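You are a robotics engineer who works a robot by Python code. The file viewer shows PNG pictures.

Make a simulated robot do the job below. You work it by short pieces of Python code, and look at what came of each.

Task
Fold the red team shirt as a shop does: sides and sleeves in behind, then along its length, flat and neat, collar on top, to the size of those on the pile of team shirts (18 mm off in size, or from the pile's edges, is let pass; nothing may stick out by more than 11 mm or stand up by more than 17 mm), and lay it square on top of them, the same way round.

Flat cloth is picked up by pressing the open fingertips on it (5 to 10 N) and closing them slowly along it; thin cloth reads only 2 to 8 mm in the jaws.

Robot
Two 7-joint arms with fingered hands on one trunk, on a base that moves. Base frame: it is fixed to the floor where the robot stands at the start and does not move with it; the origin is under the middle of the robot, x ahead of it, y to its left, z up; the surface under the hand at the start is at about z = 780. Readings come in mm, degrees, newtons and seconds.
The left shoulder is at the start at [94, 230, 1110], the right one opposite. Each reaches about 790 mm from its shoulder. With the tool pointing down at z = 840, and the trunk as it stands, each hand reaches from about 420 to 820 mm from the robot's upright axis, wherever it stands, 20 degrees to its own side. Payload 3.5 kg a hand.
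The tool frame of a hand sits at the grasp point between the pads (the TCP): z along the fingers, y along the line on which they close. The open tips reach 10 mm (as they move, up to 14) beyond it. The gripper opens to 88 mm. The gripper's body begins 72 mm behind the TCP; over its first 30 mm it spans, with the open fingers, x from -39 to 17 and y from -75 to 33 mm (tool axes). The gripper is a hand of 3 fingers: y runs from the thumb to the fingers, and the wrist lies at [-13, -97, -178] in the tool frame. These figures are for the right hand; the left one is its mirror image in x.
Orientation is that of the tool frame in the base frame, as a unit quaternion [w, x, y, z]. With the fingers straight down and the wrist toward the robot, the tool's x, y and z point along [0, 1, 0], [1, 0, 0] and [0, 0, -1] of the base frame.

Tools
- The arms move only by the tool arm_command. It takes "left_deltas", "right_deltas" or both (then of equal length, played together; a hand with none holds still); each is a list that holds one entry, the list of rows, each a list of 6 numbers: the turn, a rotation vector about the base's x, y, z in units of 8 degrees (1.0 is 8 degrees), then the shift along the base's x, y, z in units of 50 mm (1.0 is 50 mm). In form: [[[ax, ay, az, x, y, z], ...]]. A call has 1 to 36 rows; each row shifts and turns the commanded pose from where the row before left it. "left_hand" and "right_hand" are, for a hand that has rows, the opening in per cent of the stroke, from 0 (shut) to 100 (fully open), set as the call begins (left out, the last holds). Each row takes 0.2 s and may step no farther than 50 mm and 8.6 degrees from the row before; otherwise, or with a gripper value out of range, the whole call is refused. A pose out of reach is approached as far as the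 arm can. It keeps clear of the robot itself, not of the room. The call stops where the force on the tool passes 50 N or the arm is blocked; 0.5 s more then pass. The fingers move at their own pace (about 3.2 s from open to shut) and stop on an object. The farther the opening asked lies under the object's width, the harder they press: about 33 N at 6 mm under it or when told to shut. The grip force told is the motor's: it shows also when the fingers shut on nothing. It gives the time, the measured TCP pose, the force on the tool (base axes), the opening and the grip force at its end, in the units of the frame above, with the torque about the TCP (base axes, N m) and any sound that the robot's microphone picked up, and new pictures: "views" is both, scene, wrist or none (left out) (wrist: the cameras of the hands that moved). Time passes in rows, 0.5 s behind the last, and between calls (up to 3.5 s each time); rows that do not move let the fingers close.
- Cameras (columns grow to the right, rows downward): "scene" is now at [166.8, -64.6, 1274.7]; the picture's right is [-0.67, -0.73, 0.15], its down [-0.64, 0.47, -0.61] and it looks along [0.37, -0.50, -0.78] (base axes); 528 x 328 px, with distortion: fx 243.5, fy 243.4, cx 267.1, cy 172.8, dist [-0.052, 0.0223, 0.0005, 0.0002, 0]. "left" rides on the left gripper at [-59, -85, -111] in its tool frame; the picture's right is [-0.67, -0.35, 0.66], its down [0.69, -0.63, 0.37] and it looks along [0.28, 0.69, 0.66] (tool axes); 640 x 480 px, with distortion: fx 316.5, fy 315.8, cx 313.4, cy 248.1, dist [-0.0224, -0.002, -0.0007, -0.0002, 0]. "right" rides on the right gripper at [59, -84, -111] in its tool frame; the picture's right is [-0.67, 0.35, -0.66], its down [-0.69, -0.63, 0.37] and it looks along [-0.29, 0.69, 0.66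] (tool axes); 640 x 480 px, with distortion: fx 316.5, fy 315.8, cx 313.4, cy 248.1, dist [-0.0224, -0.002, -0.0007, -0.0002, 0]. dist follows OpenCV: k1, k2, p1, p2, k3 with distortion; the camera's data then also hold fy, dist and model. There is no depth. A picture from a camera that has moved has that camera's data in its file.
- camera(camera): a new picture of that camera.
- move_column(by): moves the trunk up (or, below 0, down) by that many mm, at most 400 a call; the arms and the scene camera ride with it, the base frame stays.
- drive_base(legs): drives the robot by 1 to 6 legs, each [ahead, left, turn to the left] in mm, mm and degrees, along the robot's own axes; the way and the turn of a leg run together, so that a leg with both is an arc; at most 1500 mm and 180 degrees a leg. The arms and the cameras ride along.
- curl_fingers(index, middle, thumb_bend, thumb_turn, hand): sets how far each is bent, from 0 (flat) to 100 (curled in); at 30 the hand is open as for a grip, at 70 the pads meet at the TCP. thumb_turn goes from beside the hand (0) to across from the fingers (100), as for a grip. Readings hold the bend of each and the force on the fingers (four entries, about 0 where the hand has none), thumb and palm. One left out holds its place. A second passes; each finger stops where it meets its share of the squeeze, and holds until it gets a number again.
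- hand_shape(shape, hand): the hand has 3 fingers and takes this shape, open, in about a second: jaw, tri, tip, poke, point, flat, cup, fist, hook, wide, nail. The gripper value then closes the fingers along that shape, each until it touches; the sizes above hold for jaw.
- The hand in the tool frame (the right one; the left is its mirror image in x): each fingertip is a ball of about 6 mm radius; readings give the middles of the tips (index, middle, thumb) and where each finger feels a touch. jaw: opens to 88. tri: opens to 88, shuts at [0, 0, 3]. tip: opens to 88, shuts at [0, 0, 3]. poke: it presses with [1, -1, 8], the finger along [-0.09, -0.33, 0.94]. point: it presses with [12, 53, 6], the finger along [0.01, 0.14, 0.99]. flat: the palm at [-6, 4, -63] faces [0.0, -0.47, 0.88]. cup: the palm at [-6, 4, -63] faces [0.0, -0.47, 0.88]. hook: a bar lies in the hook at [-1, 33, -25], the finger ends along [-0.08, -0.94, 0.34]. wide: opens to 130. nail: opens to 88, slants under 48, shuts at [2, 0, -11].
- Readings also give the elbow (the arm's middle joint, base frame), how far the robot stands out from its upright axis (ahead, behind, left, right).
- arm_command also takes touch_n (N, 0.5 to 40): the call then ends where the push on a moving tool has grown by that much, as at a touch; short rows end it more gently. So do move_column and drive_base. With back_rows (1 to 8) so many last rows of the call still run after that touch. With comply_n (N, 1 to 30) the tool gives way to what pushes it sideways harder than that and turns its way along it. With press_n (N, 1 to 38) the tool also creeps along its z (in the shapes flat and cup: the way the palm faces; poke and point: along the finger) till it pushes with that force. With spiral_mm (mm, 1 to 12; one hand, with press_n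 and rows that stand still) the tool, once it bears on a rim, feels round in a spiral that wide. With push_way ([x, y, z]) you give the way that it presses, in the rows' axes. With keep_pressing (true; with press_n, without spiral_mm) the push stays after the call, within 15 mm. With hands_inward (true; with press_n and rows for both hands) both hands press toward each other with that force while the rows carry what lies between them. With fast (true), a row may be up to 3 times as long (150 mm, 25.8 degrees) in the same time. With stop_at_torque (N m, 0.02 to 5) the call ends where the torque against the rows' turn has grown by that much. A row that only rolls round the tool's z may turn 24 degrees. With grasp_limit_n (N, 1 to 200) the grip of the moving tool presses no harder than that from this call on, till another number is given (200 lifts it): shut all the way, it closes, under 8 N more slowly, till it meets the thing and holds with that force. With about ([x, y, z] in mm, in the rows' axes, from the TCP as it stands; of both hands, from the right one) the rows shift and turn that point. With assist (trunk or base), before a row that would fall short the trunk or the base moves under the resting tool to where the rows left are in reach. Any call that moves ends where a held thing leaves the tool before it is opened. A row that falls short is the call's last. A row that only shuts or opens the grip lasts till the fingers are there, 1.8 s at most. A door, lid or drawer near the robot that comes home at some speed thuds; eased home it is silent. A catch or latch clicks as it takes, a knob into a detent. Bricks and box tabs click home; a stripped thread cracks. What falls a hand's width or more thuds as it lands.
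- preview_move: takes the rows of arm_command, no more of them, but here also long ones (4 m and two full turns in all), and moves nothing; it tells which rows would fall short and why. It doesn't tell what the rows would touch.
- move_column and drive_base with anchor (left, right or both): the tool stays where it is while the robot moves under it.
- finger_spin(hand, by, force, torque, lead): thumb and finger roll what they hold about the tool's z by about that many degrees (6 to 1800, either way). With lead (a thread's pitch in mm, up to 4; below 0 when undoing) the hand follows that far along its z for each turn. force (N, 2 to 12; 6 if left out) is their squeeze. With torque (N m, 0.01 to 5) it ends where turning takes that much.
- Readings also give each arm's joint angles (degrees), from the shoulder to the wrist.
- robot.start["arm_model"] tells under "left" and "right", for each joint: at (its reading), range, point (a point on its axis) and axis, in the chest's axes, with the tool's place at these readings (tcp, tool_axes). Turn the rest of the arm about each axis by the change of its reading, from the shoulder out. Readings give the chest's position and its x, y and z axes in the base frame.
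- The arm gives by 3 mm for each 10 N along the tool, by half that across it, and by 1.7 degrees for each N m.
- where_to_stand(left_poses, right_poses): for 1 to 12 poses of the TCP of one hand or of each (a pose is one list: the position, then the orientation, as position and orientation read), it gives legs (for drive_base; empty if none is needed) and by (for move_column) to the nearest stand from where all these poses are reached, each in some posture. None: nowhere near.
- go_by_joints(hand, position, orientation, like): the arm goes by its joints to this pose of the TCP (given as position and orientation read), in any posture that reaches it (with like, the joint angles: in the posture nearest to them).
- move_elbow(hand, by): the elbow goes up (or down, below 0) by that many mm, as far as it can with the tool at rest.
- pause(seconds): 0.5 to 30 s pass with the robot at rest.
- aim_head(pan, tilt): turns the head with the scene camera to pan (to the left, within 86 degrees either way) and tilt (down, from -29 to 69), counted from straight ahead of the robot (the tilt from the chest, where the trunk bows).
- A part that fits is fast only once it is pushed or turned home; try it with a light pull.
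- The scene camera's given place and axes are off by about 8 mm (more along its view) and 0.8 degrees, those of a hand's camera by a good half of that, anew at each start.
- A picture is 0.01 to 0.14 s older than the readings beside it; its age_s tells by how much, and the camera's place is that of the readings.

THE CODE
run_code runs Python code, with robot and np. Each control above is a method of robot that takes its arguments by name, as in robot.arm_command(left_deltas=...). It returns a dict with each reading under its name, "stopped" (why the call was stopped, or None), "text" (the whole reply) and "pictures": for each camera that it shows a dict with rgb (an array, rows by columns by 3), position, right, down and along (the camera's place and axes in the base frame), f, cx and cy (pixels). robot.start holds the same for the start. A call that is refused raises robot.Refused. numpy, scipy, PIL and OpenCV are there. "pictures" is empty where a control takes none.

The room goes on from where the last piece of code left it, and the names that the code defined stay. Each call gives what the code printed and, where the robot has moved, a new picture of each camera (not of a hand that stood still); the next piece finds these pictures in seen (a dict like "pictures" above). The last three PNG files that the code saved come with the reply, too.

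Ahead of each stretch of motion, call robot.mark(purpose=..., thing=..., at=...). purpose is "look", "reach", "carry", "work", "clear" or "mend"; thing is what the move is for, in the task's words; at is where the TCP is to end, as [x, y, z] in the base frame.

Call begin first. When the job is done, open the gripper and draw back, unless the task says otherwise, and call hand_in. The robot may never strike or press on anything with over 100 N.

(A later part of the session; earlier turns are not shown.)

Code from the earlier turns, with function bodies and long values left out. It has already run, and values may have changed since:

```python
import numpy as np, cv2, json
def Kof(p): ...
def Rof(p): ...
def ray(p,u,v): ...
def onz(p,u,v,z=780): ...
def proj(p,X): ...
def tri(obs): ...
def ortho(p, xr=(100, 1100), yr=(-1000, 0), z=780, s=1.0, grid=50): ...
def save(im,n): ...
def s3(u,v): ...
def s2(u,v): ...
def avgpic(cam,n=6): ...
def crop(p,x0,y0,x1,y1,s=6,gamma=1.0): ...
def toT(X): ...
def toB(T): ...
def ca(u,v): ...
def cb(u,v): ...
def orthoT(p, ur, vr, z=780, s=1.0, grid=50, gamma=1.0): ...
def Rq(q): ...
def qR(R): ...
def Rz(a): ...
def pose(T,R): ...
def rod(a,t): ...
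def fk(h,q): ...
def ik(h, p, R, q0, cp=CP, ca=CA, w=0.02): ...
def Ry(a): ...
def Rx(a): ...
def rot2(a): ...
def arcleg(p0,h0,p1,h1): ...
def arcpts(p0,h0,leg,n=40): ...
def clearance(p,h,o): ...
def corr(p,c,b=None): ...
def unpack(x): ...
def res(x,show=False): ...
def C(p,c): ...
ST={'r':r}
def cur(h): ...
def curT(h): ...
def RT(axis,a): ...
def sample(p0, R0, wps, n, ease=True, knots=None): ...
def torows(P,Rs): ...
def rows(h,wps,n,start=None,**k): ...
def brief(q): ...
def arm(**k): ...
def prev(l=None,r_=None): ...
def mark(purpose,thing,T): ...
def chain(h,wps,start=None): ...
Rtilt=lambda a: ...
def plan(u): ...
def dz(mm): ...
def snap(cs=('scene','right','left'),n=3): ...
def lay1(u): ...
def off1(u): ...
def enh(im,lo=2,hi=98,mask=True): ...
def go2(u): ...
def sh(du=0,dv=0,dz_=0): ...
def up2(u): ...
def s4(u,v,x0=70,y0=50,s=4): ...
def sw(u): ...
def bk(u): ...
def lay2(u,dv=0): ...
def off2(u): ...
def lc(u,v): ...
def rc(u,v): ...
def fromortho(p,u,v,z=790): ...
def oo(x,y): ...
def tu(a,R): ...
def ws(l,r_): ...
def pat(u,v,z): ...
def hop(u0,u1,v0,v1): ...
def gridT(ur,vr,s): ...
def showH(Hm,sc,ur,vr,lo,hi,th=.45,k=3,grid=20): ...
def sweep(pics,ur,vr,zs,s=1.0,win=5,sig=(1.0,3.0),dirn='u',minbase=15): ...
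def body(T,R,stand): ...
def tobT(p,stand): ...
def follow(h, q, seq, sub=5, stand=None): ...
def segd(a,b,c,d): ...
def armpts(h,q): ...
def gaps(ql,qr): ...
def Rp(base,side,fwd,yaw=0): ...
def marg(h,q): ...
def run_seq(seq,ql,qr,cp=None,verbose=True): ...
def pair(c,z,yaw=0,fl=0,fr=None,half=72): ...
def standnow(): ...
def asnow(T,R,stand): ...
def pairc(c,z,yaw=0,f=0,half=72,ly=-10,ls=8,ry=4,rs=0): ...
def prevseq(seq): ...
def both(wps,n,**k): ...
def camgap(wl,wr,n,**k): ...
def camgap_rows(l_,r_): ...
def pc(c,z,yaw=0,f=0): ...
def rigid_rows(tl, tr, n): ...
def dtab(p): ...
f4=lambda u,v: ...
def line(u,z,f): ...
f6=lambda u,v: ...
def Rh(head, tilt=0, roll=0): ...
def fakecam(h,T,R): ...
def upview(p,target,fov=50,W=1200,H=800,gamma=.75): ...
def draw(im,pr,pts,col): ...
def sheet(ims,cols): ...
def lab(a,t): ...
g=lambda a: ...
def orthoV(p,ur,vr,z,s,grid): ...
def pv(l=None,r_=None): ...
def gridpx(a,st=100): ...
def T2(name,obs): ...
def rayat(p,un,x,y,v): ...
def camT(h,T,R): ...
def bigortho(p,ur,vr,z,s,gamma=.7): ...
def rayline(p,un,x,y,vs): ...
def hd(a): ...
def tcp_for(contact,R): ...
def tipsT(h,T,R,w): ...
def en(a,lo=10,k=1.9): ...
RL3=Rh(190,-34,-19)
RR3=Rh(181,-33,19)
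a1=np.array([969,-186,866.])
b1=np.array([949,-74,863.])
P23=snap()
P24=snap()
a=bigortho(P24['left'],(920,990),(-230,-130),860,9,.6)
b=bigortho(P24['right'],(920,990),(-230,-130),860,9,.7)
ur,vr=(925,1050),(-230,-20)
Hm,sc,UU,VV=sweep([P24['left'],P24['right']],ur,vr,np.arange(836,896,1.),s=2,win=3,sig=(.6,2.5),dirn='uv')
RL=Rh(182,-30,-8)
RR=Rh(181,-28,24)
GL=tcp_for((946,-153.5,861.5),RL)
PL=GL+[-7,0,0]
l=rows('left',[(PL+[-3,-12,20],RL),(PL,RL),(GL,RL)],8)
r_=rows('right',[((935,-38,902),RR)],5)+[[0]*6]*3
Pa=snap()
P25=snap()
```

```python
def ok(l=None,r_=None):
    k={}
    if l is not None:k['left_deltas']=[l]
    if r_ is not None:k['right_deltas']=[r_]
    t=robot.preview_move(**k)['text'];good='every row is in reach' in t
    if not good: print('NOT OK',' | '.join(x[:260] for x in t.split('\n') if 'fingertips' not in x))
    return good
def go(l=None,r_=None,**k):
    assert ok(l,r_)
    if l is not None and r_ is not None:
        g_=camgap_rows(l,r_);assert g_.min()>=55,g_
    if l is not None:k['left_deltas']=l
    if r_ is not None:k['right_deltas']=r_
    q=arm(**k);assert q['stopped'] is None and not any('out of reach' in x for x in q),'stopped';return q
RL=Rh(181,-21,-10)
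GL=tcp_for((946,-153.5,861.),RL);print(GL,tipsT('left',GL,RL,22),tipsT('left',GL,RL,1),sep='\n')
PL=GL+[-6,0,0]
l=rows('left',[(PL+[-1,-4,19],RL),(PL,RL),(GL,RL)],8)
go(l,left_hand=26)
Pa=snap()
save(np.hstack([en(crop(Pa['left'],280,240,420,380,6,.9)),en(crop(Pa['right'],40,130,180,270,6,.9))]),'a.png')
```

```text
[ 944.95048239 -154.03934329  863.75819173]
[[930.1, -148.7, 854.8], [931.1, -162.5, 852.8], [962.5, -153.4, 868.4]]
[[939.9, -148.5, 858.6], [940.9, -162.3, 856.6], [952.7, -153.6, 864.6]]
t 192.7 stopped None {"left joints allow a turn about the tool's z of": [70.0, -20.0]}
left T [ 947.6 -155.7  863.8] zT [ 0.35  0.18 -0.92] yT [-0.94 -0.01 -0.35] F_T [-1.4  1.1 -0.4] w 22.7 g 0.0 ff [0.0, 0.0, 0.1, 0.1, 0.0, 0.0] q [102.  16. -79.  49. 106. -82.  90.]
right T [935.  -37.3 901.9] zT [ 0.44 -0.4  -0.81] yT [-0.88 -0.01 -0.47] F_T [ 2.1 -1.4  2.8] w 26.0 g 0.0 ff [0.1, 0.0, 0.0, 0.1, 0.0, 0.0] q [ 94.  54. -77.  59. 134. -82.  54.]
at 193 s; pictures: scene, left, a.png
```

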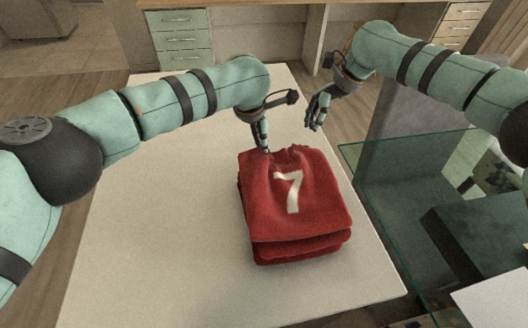

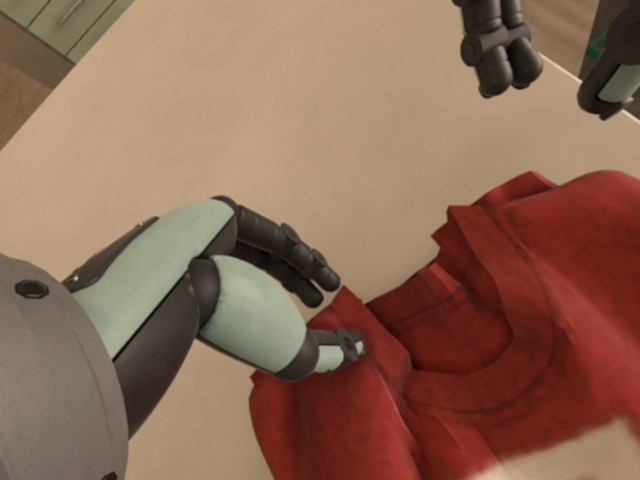

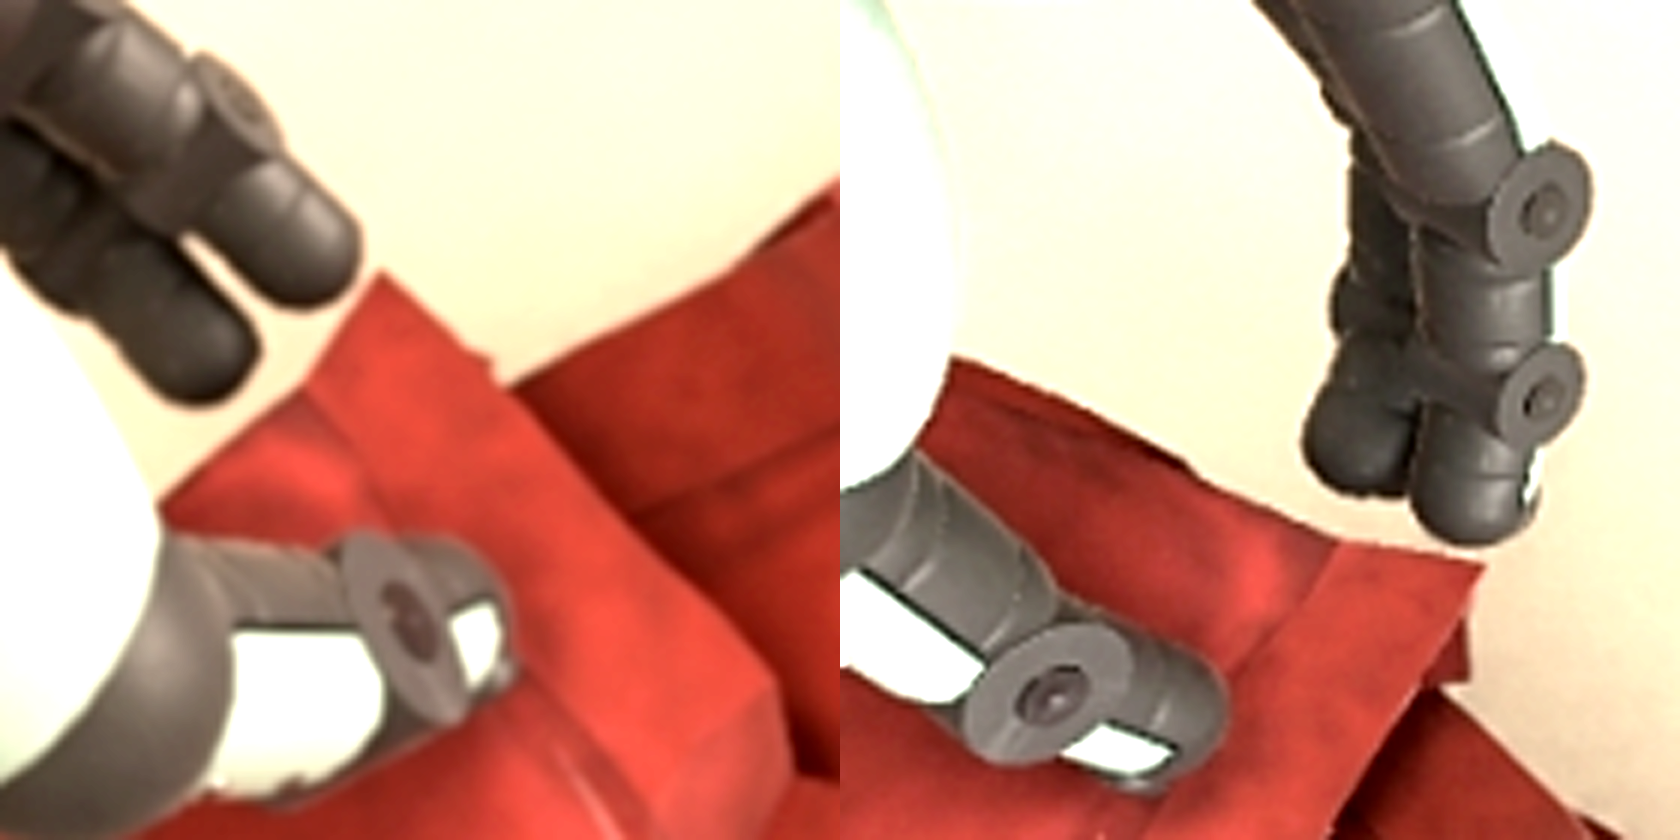

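```python
def T3(name,obs):
    X,e=tri(obs);print(name,toT(X).round(1),e);return toT(X)
def px(x0,y0,s,x,y): return (x0+(x+.5)/s-.5,y0+(y+.5)/s-.5)
T3('tip',[(Pa['left'],*px(280,240,6,382,268)),(Pa['right'],*px(40,130,6,1483-840,568))])
T3('band base',[(Pa['left'],*px(280,240,6,305,385)),(Pa['right'],*px(40,130,6,1342-840,542))])
T3('index',[(Pa['left'],*px(280,240,6,303,250)),(Pa['right'],*px(40,130,6,1472-840,488))])
T3('thing',[(Pa['left'],*px(280,240,6,492,360)),(Pa['right'],*px(40,130,6,1468-840,682))])
q=ST['r'];print([(curT('left')+toT(cur('left')[1]@np.array(x))).round(1) for x in q['left_fingertips']])
```

```text
tip [ 937.9 -147.7  844. ] [0.2, 0.2]
band base [ 943.5 -159.2  848.3] [0.5, 0.5]
index [ 931.6 -153.3  844.9] [0.8, 0.8]
thing [ 949.  -145.5  835.2] [0.4, 0.4]
[array([ 931.9, -149.8,  855.6]), array([ 932.2, -164.5,  852.4]), array([ 965.6, -154.9,  867.7])]
at 193 s; pictures: none, as the robot has not moved
```

```python
RL=Rh(181,-25,-10)
G=curT('left')+[0,1,-3]
l=rows('left',[(G,RL)],2,ease=False)+[[0]*6]*4
go(l,left_hand=0)
Pa=snap()
save(np.hstack([en(crop(Pa['left'],280,240,420,380,6,.9)),en(crop(Pa['right'],40,130,180,270,6,.9))]),'a.png')
```

```text
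t 195.0 stopped None {'left_mean force': [1.3, 1.36, 0.24], 'right_mean force': [1.93, -1.81, 2.83], "left joints allow a turn about the tool's z of": [60.0, -10.0]}
left T [ 947.8 -155.3  861.1] zT [ 0.41  0.18 -0.89] yT [-0.91 -0.02 -0.42] F_T [0.2 2.  1.2] w 0.0 g 32.9 ff [0.0, 0.0, 0.0, 0.0, 0.0, 0.0] q [102.  12. -77.  40. 110. -86.  86.]
right T [935.  -37.3 901.9] zT [ 0.44 -0.4  -0.81] yT [-0.88 -0.01 -0.47] F_T [ 2.3 -1.2  2.8] w 26.0 g 0.0 ff [0.0, 0.0, 0.0, 0.0, 0.0, 0.0] q [ 94.  54. -77.  59. 134. -82.  54.]
at 195 s; pictures: scene, left, a.png
```

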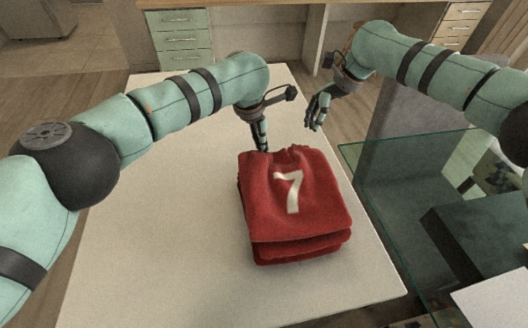

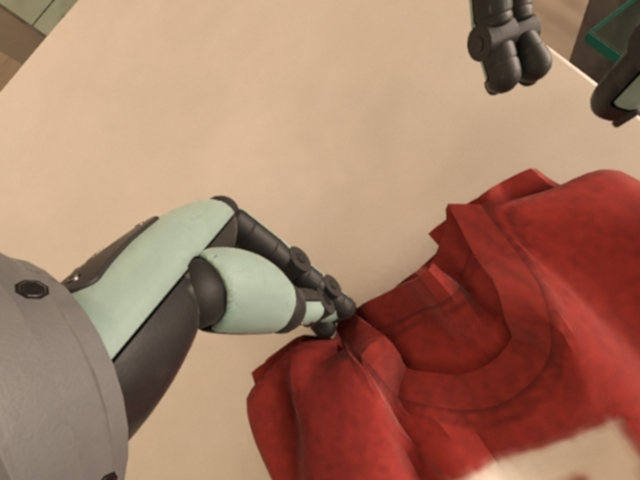

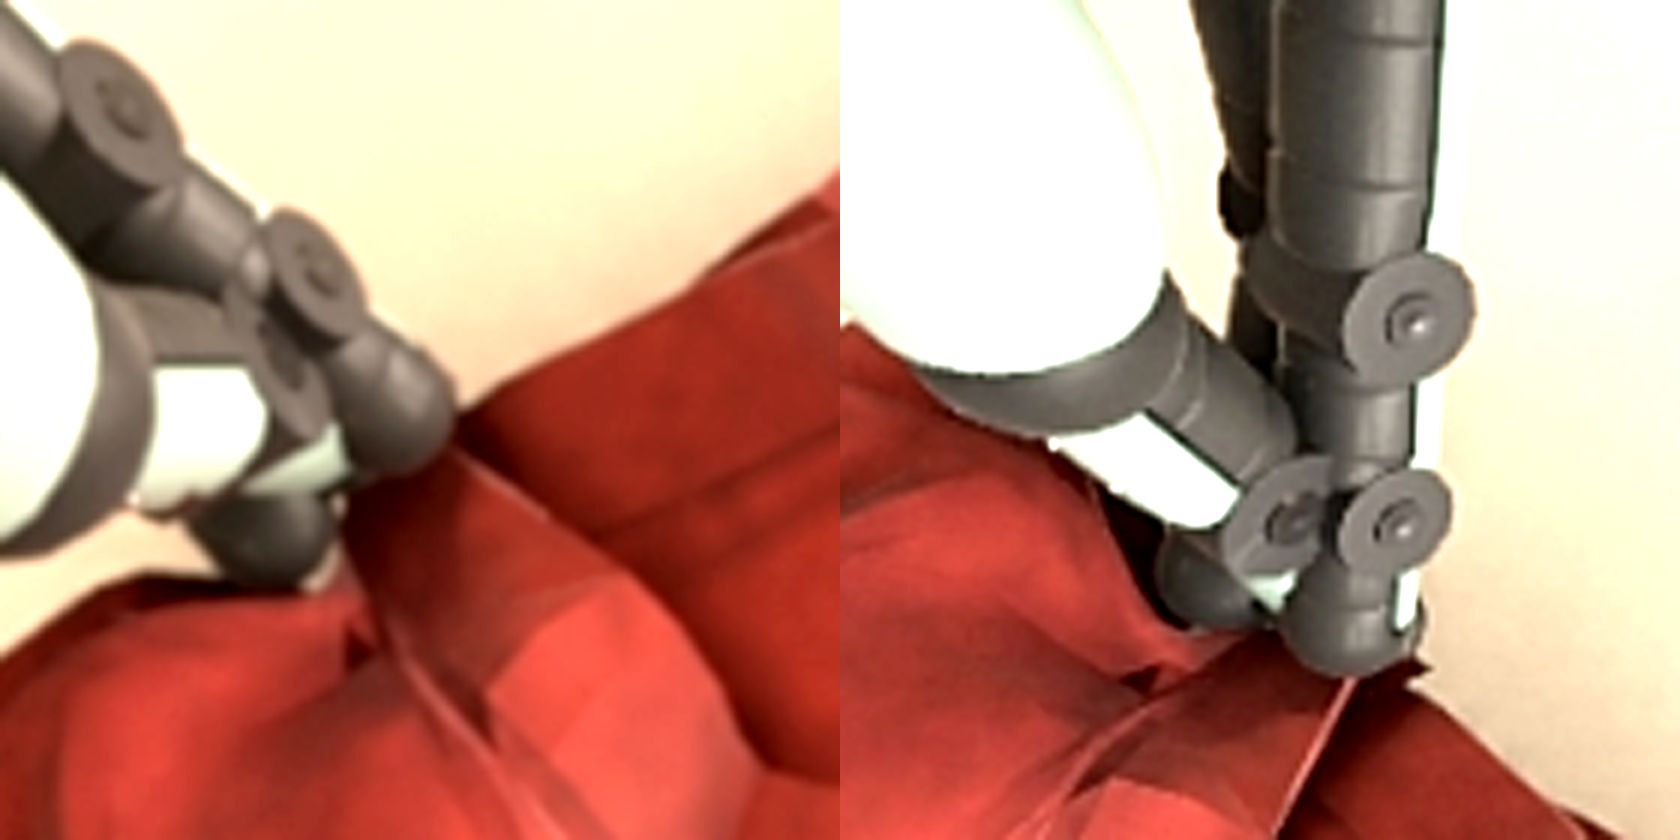

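```python
RL=Rh(181,-23,-12)
l=rows('left',[(curT('left')+[-5,-3,26],RL)],5)
go(l,left_hand=36)
Pa=snap(n=6)
save(np.hstack([en(crop(Pa['left'],290,250,430,390,6,.9)),en(crop(Pa['right'],50,150,190,290,6,.9))]),'a.png')
save(en(crop(Pa['scene'],230,120,320,190,12,.9)),'b.png')
```

```text
t 196.3 stopped None {"left joints allow a turn about the tool's z of": [70.0, -20.0]}
left T [ 942.8 -158.8  887.6] zT [ 0.38  0.21 -0.9 ] yT [-0.92 -0.02 -0.4 ] F_T [ 0.6  1.7 -1.1] w 30.2 g 0.0 ff [0.0, 0.1, 0.0, 0.0, 0.0, 0.0] q [103.  16. -76.  46. 110. -86.  89.]
right T [935.1 -37.3 901.9] zT [ 0.44 -0.4  -0.81] yT [-0.88 -0.01 -0.47] F_T [ 2.2 -2.   2.3] w 26.0 g 0.1 ff [0.0, 0.1, 0.0, 0.1, 0.0, 0.0] q [ 94.  54. -77.  59. 134. -82.  54.]
at 196 s; pictures: scene, left, a.png, b.png
```

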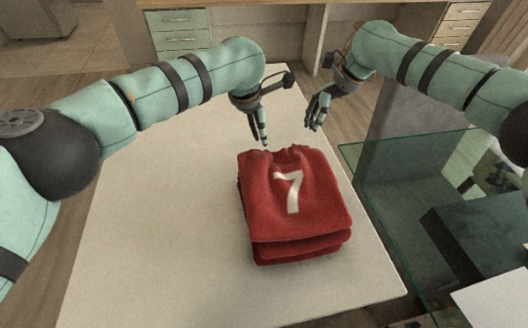

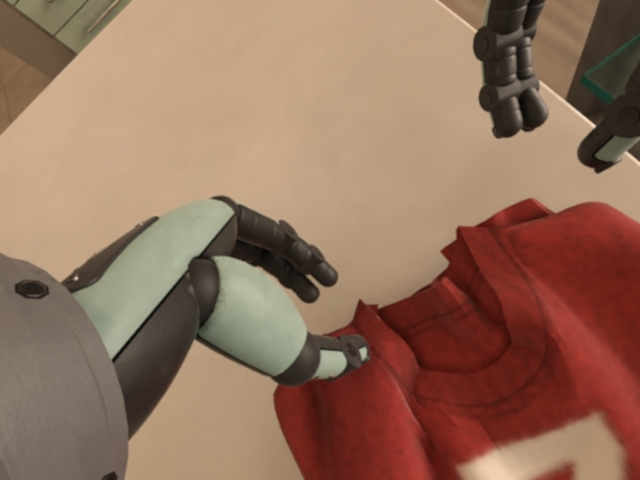

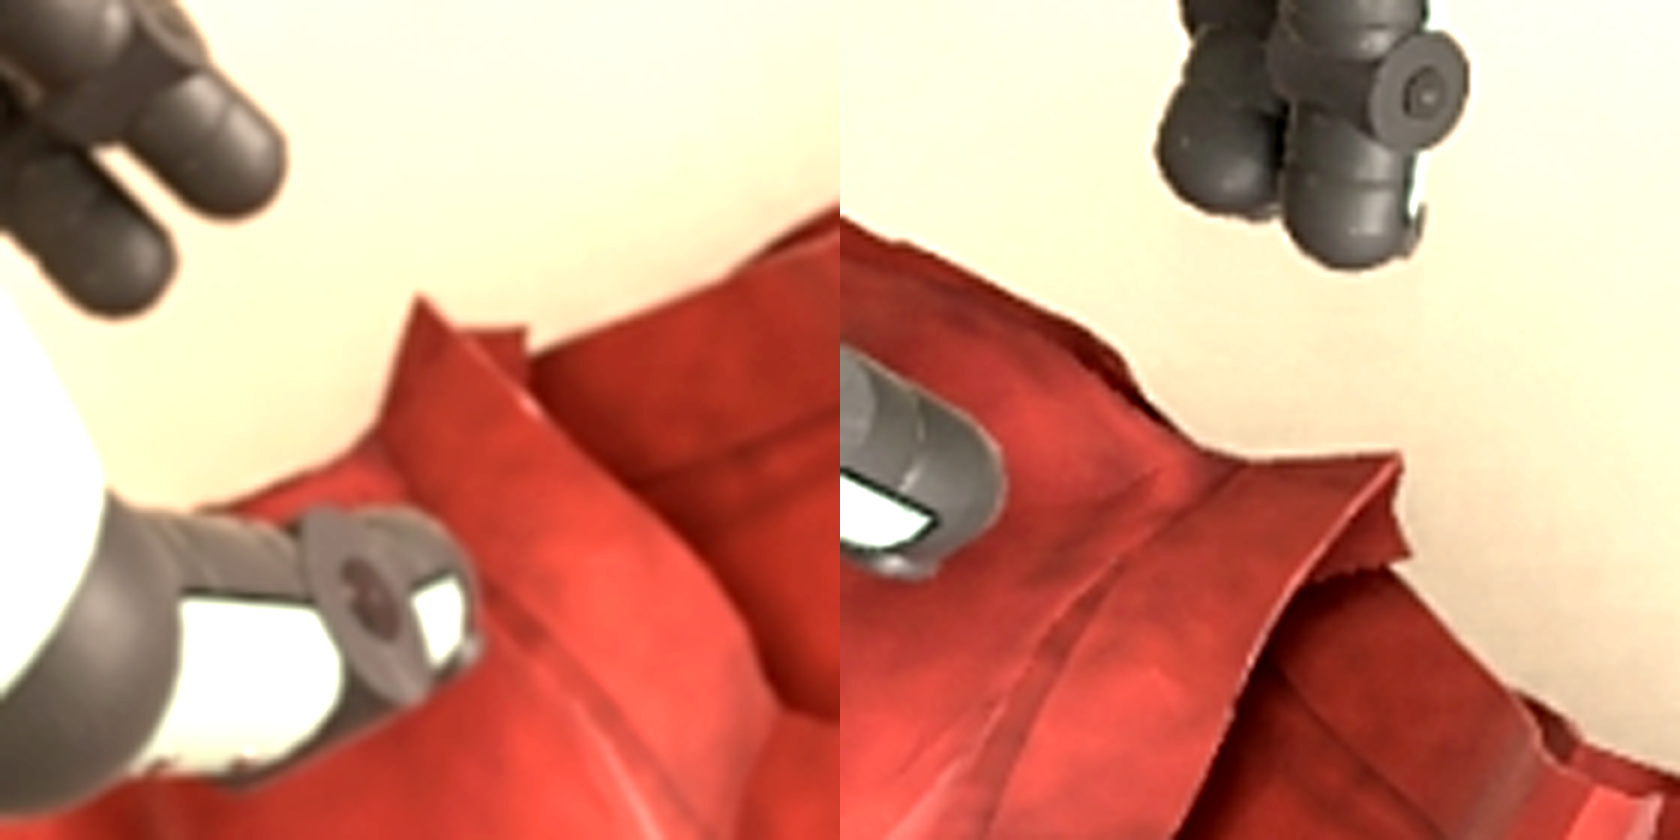

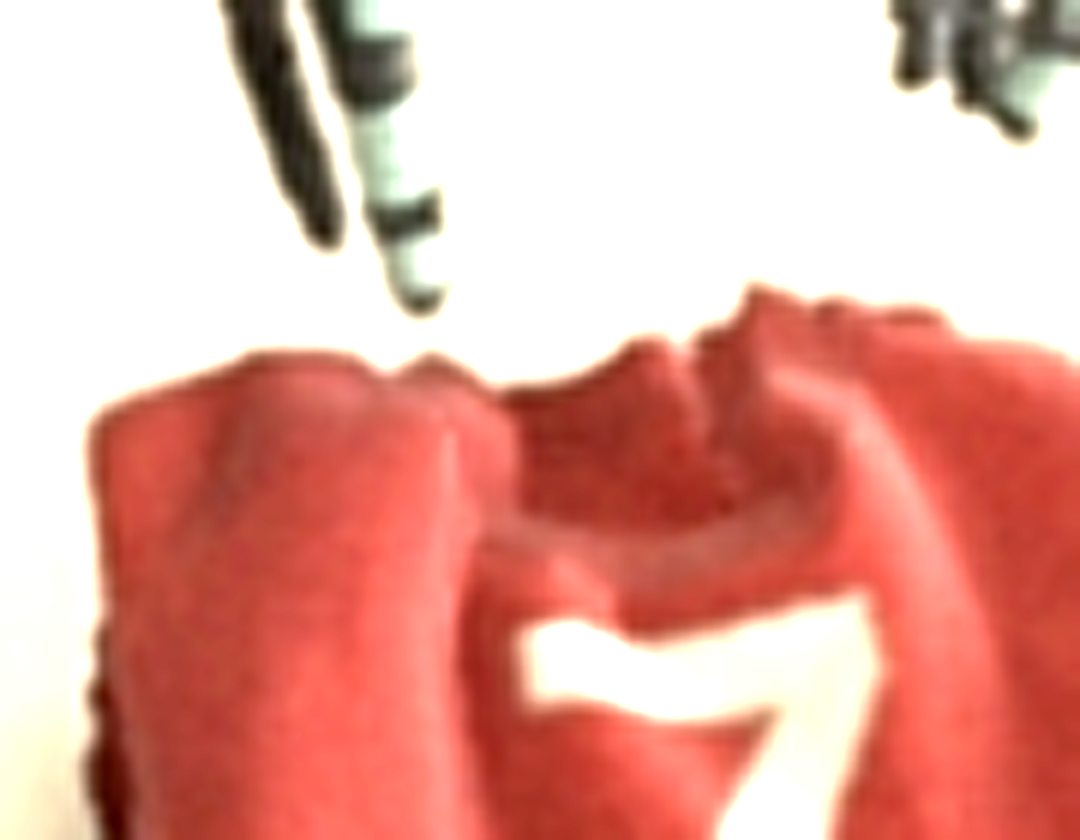

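```python
def ftips(h):
    q=ST['r'];return [curT(h)+toT(cur(h)[1]@np.array(x)) for x in q[h+'_fingertips']]
def show_tips(Pq,c,x0,y0,x1,y1,s,extra=()):
    a=en(crop(Pq[c],x0,y0,x1,y1,s,.9),10,1.5)
    for h in('left','right'):
        for t in ftips(h):
            X=toB(t);uv=proj(Pq[c],X[None])[0];d=np.linalg.norm(X-Pq[c]['position']);rr=6/d*Pq[c]['f']*s
            cv2.circle(a,(int((uv[0]-x0+.5)*s),int((uv[1]-y0+.5)*s)),int(rr),(0,255,0),1)
    for t in extra:
        uv=proj(Pq[c],toB(np.array(t,float))[None])[0];cv2.circle(a,(int((uv[0]-x0+.5)*s),int((uv[1]-y0+.5)*s)),3,(0,255,255),-1)
    return a
oL,oR,oS=(290,250,6),(50,150,6),(230,120,12)
print(np.round(ftips('left'),1))
tip=T3('tip LR',[(Pa['left'],*px(*oL,420,293)),(Pa['right'],*px(*oR,1403-840,453))])
T3('tip LS',[(Pa['left'],*px(*oL,420,293)),(Pa['scene'],*px(*oS,432,354))])
T3('tip RS',[(Pa['right'],*px(*oR,1403-840,453)),(Pa['scene'],*px(*oS,432,354))])
T3('band LR',[(Pa['left'],*px(*oL,378,422)),(Pa['right'],*px(*oR,1248-840,462))])
T3('thing LR',[(Pa['left'],*px(*oL,527,326)),(Pa['right'],*px(*oR,1412-840,555))])
T3('index LR',[(Pa['left'],*px(*oL,228,160)),(Pa['right'],*px(*oR,1352-840,205))])
T3('thumb LS',[(Pa['left'],*px(*oL,415,570)),(Pa['scene'],*px(*oS,422,288))])
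save(np.hstack([show_tips(Pa,'left',290,250,430,390,6),show_tips(Pa,'right',30,120,170,260,6)]),'a.png')
save(np.hstack([show_tips(Pa,'left',470,80,630,220,6),show_tips(Pa,'right',240,240,360,380,6)]),'b.png')
save(show_tips(Pa,'scene',230,110,330,170,12),'c.png')
```

```text
[[ 924.8 -153.6  876.3]
 [ 925.8 -168.   874.6]
 [ 964.6 -157.8  894.9]]
tip LR [ 940.2 -150.7  840.7] [1.1, 1.1]
tip LS [ 942.7 -149.4  850.1] [0.3, 0.3]
tip RS [ 939.3 -148.6  846.3] [0.4, 0.4]
band LR [ 949.6 -161.   845.5] [1.1, 1.1]
thing LR [ 949.2 -143.2  840.3] [1.2, 1.2]
index LR [ 924.2 -155.4  869.3] [1.1, 1.1]
thumb LS [ 966.6 -156.7  891.8] [1.2, 1.2]
at 196 s; pictures: a.png, b.png, c.png
```

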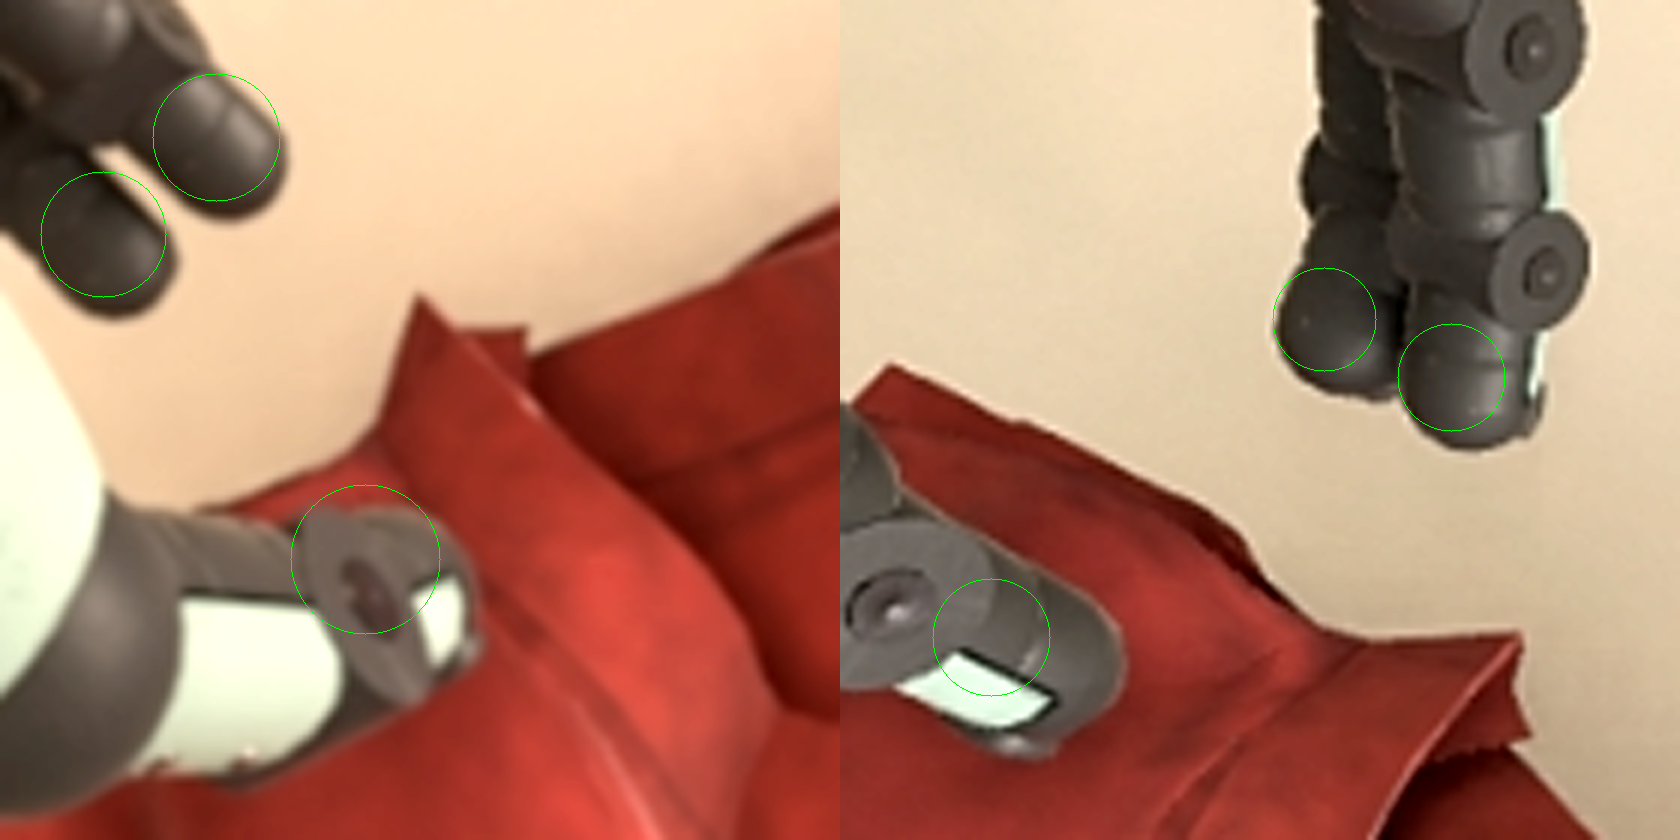

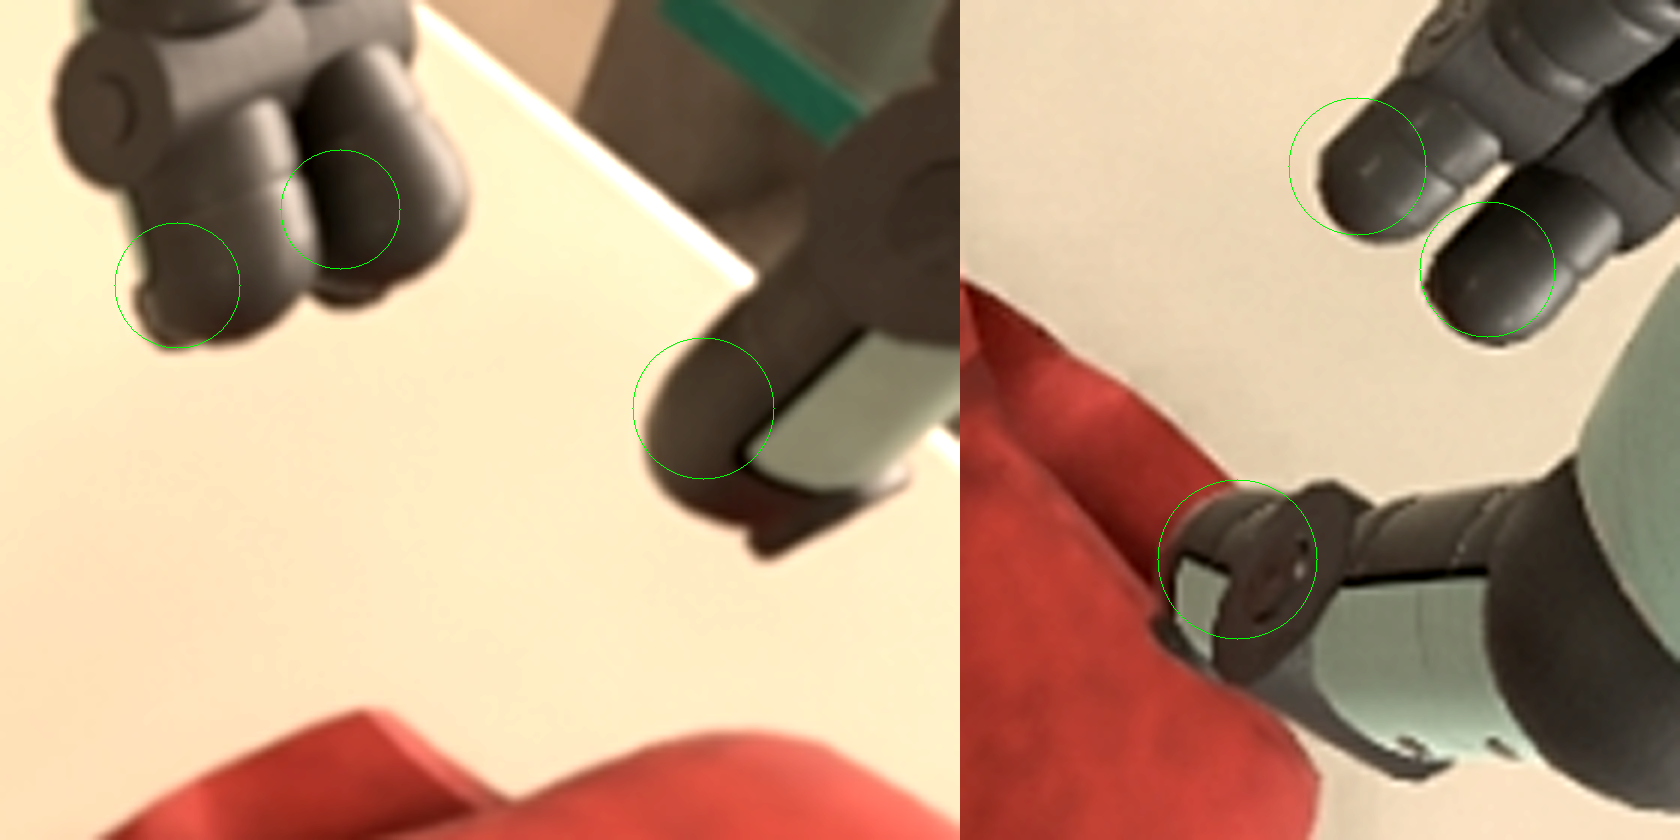

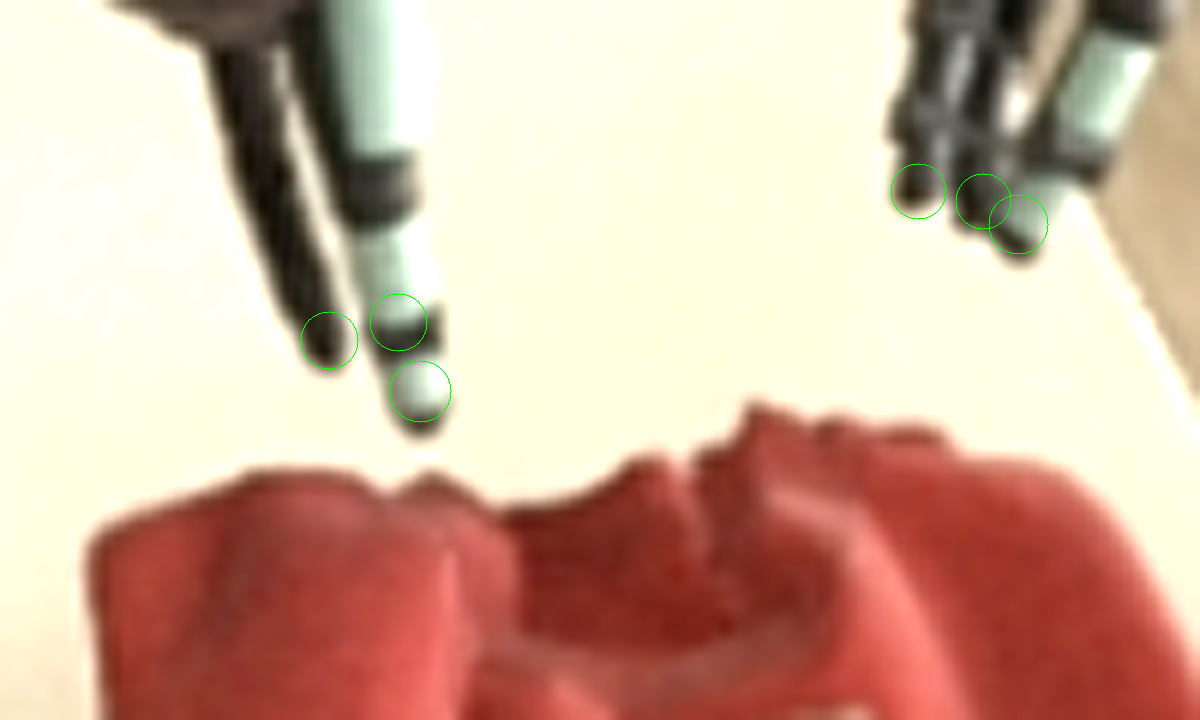

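```python
def shifted(p,d):
    p=dict(p);p['position']=p['position']+toB(np.array(d,float));return p
def fixpair(Pq,du=1.1,dv=.8): return [shifted(Pq['left'],(-du,dv,0)),shifted(Pq['right'],(du,-dv,0))]
pl,pr=fixpair(Pa)
T3('tip',[(pl,*px(*oL,420,293)),(pr,*px(*oR,1403-840,453))]);T3('index',[(pl,*px(*oL,228,160)),(pr,*px(*oR,1352-840,205))])
ur,vr=(935,1060),(-230,-20)
Hm,sc,UU,VV=sweep([pl,pr],ur,vr,np.arange(836,900,1.),s=1.5,win=4,sig=(.7,3),dirn='uv')
h=showH(Hm,sc,ur,vr,837,892,th=.3,k=3,grid=10)
o=[orthoT(p,ur,vr,z=868,s=4.5,grid=10,gamma=.7) for p in(pl,pr)]
m=min(h.shape[0],o[0].shape[0]);save(np.hstack([h[:m],o[0][:m],o[1][:m]]),'a.png')
print([toT(p['position']).round() for p in(pl,pr)])
```

```text
tip [ 940.9 -148.9  846.3] [0.3, 0.3]
index [ 925.4 -153.4  874.4] [0.3, 0.3]
[array([ 973., -122., 1042.]), array([ 956.,  -46., 1051.])]
at 196 s; pictures: a.png
```

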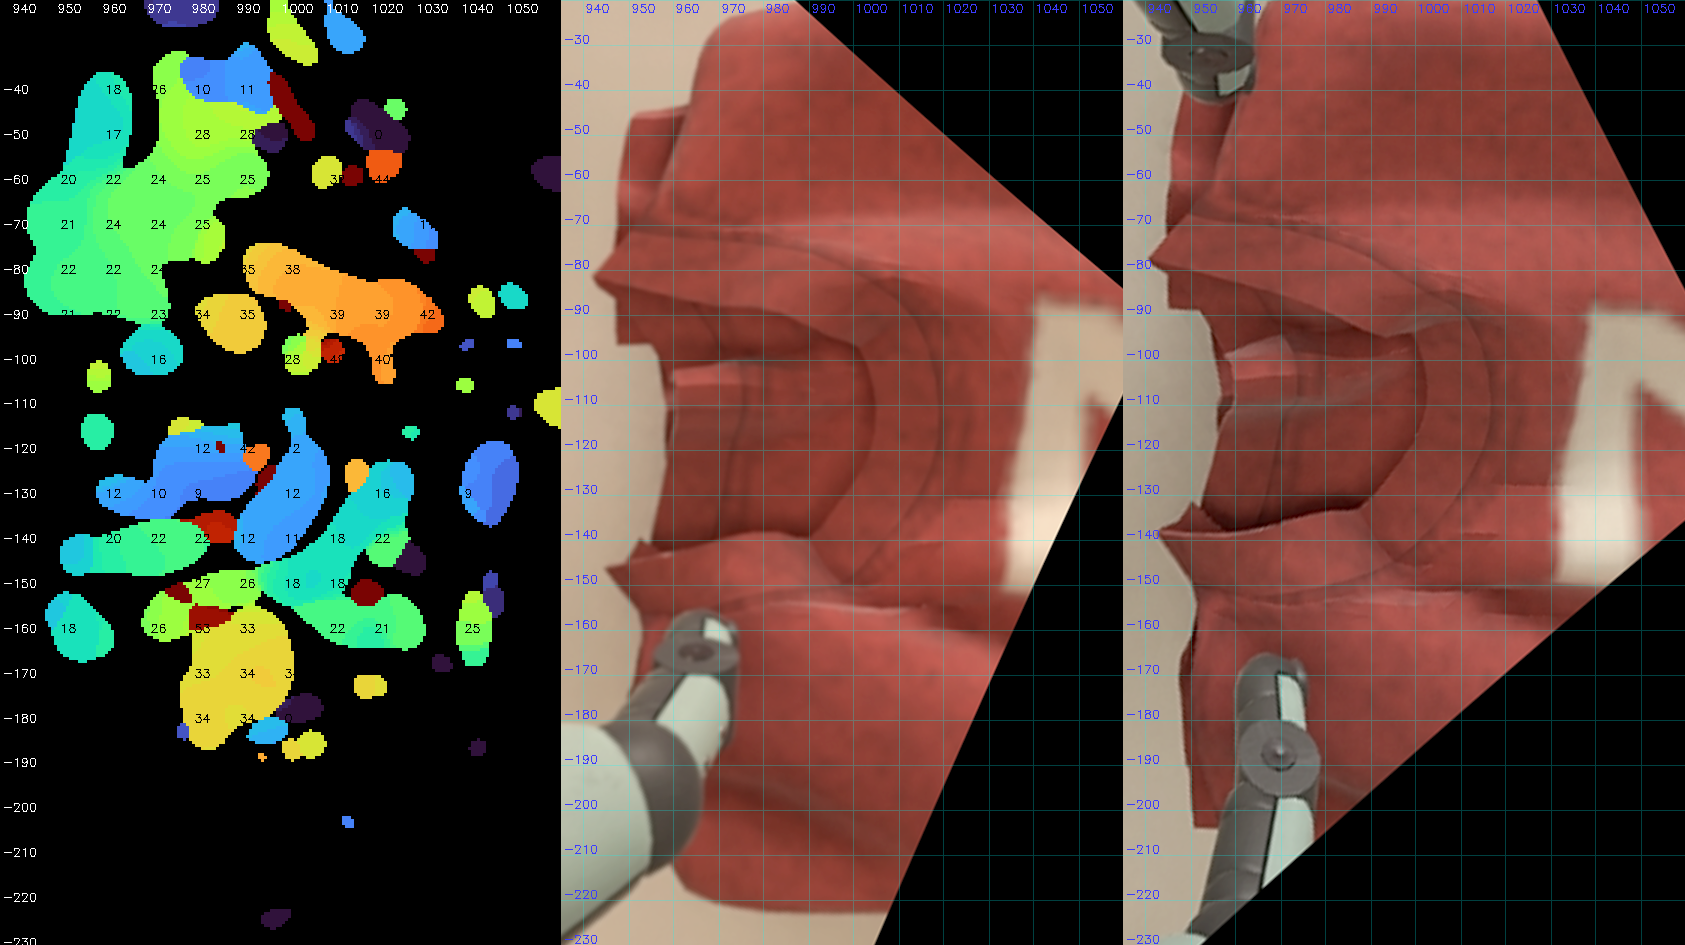

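```python
RL=Rh(100,-5,0);G=np.array([975,-177,867.5])
print(tipsT('left',G,RL,49))
l=rows('left',[(np.array([968,-176,898.]),Rh(112,-6,0)),(G+[0,0,18],RL),(G,RL)],17,knots=[0,.62,.8,1])
print(np.linalg.norm(np.array(l)[:,:3],axis=1).max())
mark('mend','red team shirt',G)
go(l,left_hand=56)
Pa=snap()
save(np.hstack([en(crop(Pa['left'],200,180,480,460,3,.9),10,1.6),en(crop(Pa['right'],0,100,280,380,3,.9),10,1.6)]),'a.png')
```

```text
[[974.7, -146.6, 860.9], [960.9, -149.0, 861.2], [980.5, -208.1, 868.3]]
1.0484905273371399
t 200.9 stopped None {"left joints allow a turn about the tool's z of": [30.0, -130.0]}
left T [ 975.  -176.2  867. ] zT [ 0.03 -0.08 -1.  ] yT [-0.18  0.98 -0.09] F_T [-1.1  0.   1.1] w 47.6 g 0.1 ff [0.0, 0.0, 0.1, 0.0, 0.1, 0.0] q [ 89.  24. -61.  63. 109. -76.  -2.]
right T [935.  -37.4 901.9] zT [ 0.44 -0.4  -0.81] yT [-0.88 -0.01 -0.47] F_T [ 2.3 -2.1  2.5] w 26.0 g 0.0 ff [0.1, 0.0, 0.0, 0.0, 0.1, 0.1] q [ 94.  54. -77.  59. 134. -82.  54.]
at 201 s; pictures: scene, left, a.png
```

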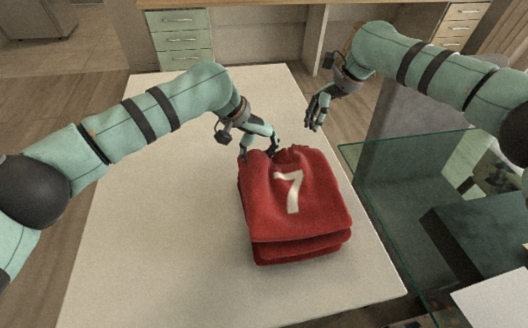

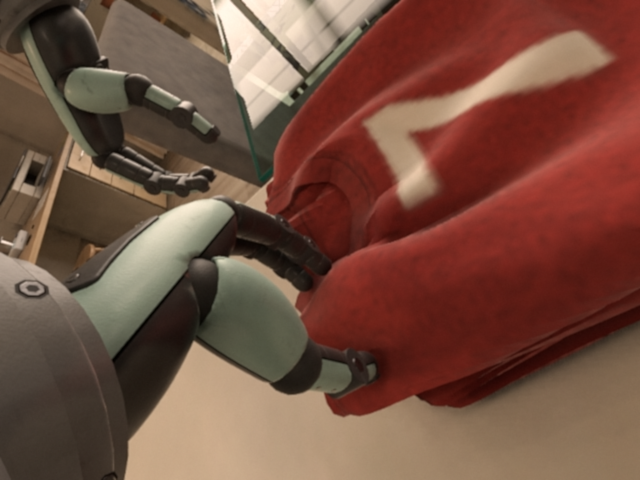

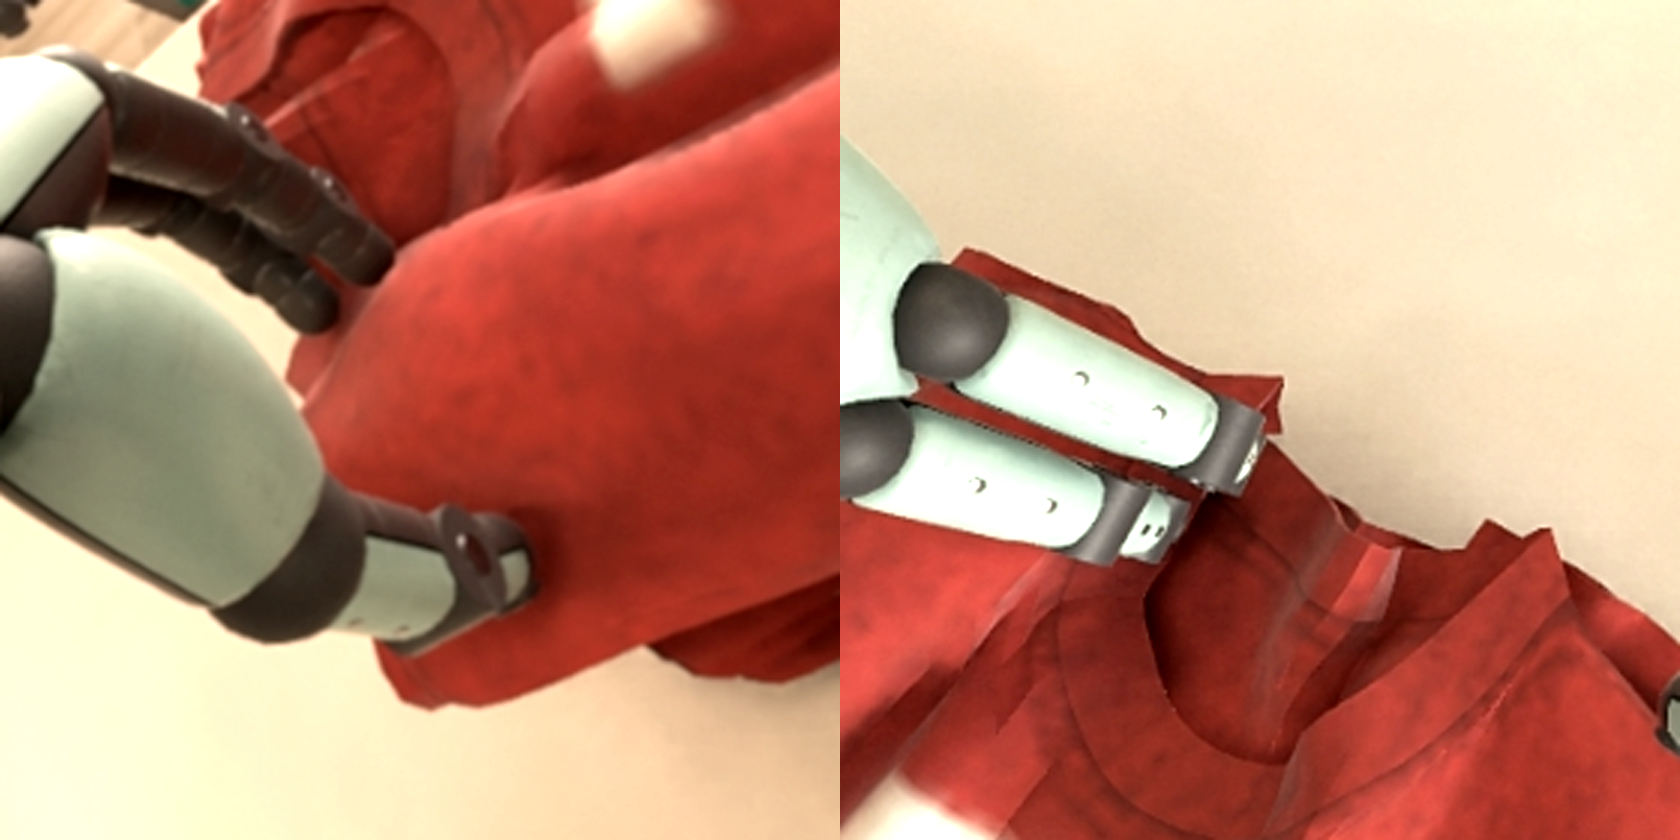

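```python
RL=Rh(100,-1,0)
go(rows('left',[(G+[0,0,-2.5],RL)],2,ease=False))
l=[[0]*6]*3+[dz(2),dz(2),dz(2),dz(1)]+[[0]*6]*3
go(l,left_hand=0)
Pa=snap()
save(np.hstack([en(crop(Pa['left'],200,180,480,460,3,.9),10,1.6),en(crop(Pa['right'],0,100,280,380,3,.9),10,1.6)]),'a.png')
```

```text
t 201.6 stopped None {"left joints allow a turn about the tool's z of": [30.0, -140.0]}
left T [ 974.9 -177.3  865.3] zT [-0.   -0.01 -1.  ] yT [-0.17  0.99 -0.01] F_T [-0.3  0.3  1.6] w 47.6 g 0.1 ff [0.0, 0.0, 0.1, 0.0, 0.0, 0.0] q [ 86.  26. -59.  66. 107. -72.  -4.]
right T [935.1 -37.6 902. ] zT [ 0.44 -0.4  -0.81] yT [-0.88 -0.01 -0.47] F_T [ 2.5 -2.   1.9] w 26.0 g 0.1 ff [0.1, 0.0, 0.0, 0.0, 0.0, 0.0] q [ 94.  54. -77.  59. 134. -82.  54.]
t 206.1 stopped None {'left_mean force': [-0.23, 1.35, -1.05], 'right_mean force': [1.88, -2.5, 1.86], "left joints allow a turn about the tool's z of": [30.0, -140.0]}
left T [ 974.6 -177.1  871.2] zT [-0.   -0.01 -1.  ] yT [-0.17  0.99 -0.01] F_T [-0.6  1.3 -1. ] w 0.0 g 32.9 ff [0.0, 0.0, 0.1, 0.0, 0.0, 0.0] q [ 87.  26. -59.  66. 107. -73.  -4.]
right T [935.  -37.5 902. ] zT [ 0.44 -0.4  -0.81] yT [-0.88 -0.01 -0.47] F_T [ 2.5 -1.9  1.9] w 26.0 g 0.0 ff [0.1, 0.0, 0.1, 0.1, 0.0, 0.0] q [ 94.  54. -77.  59. 134. -82.  54.]
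at 206 s; pictures: scene, left, a.png
```

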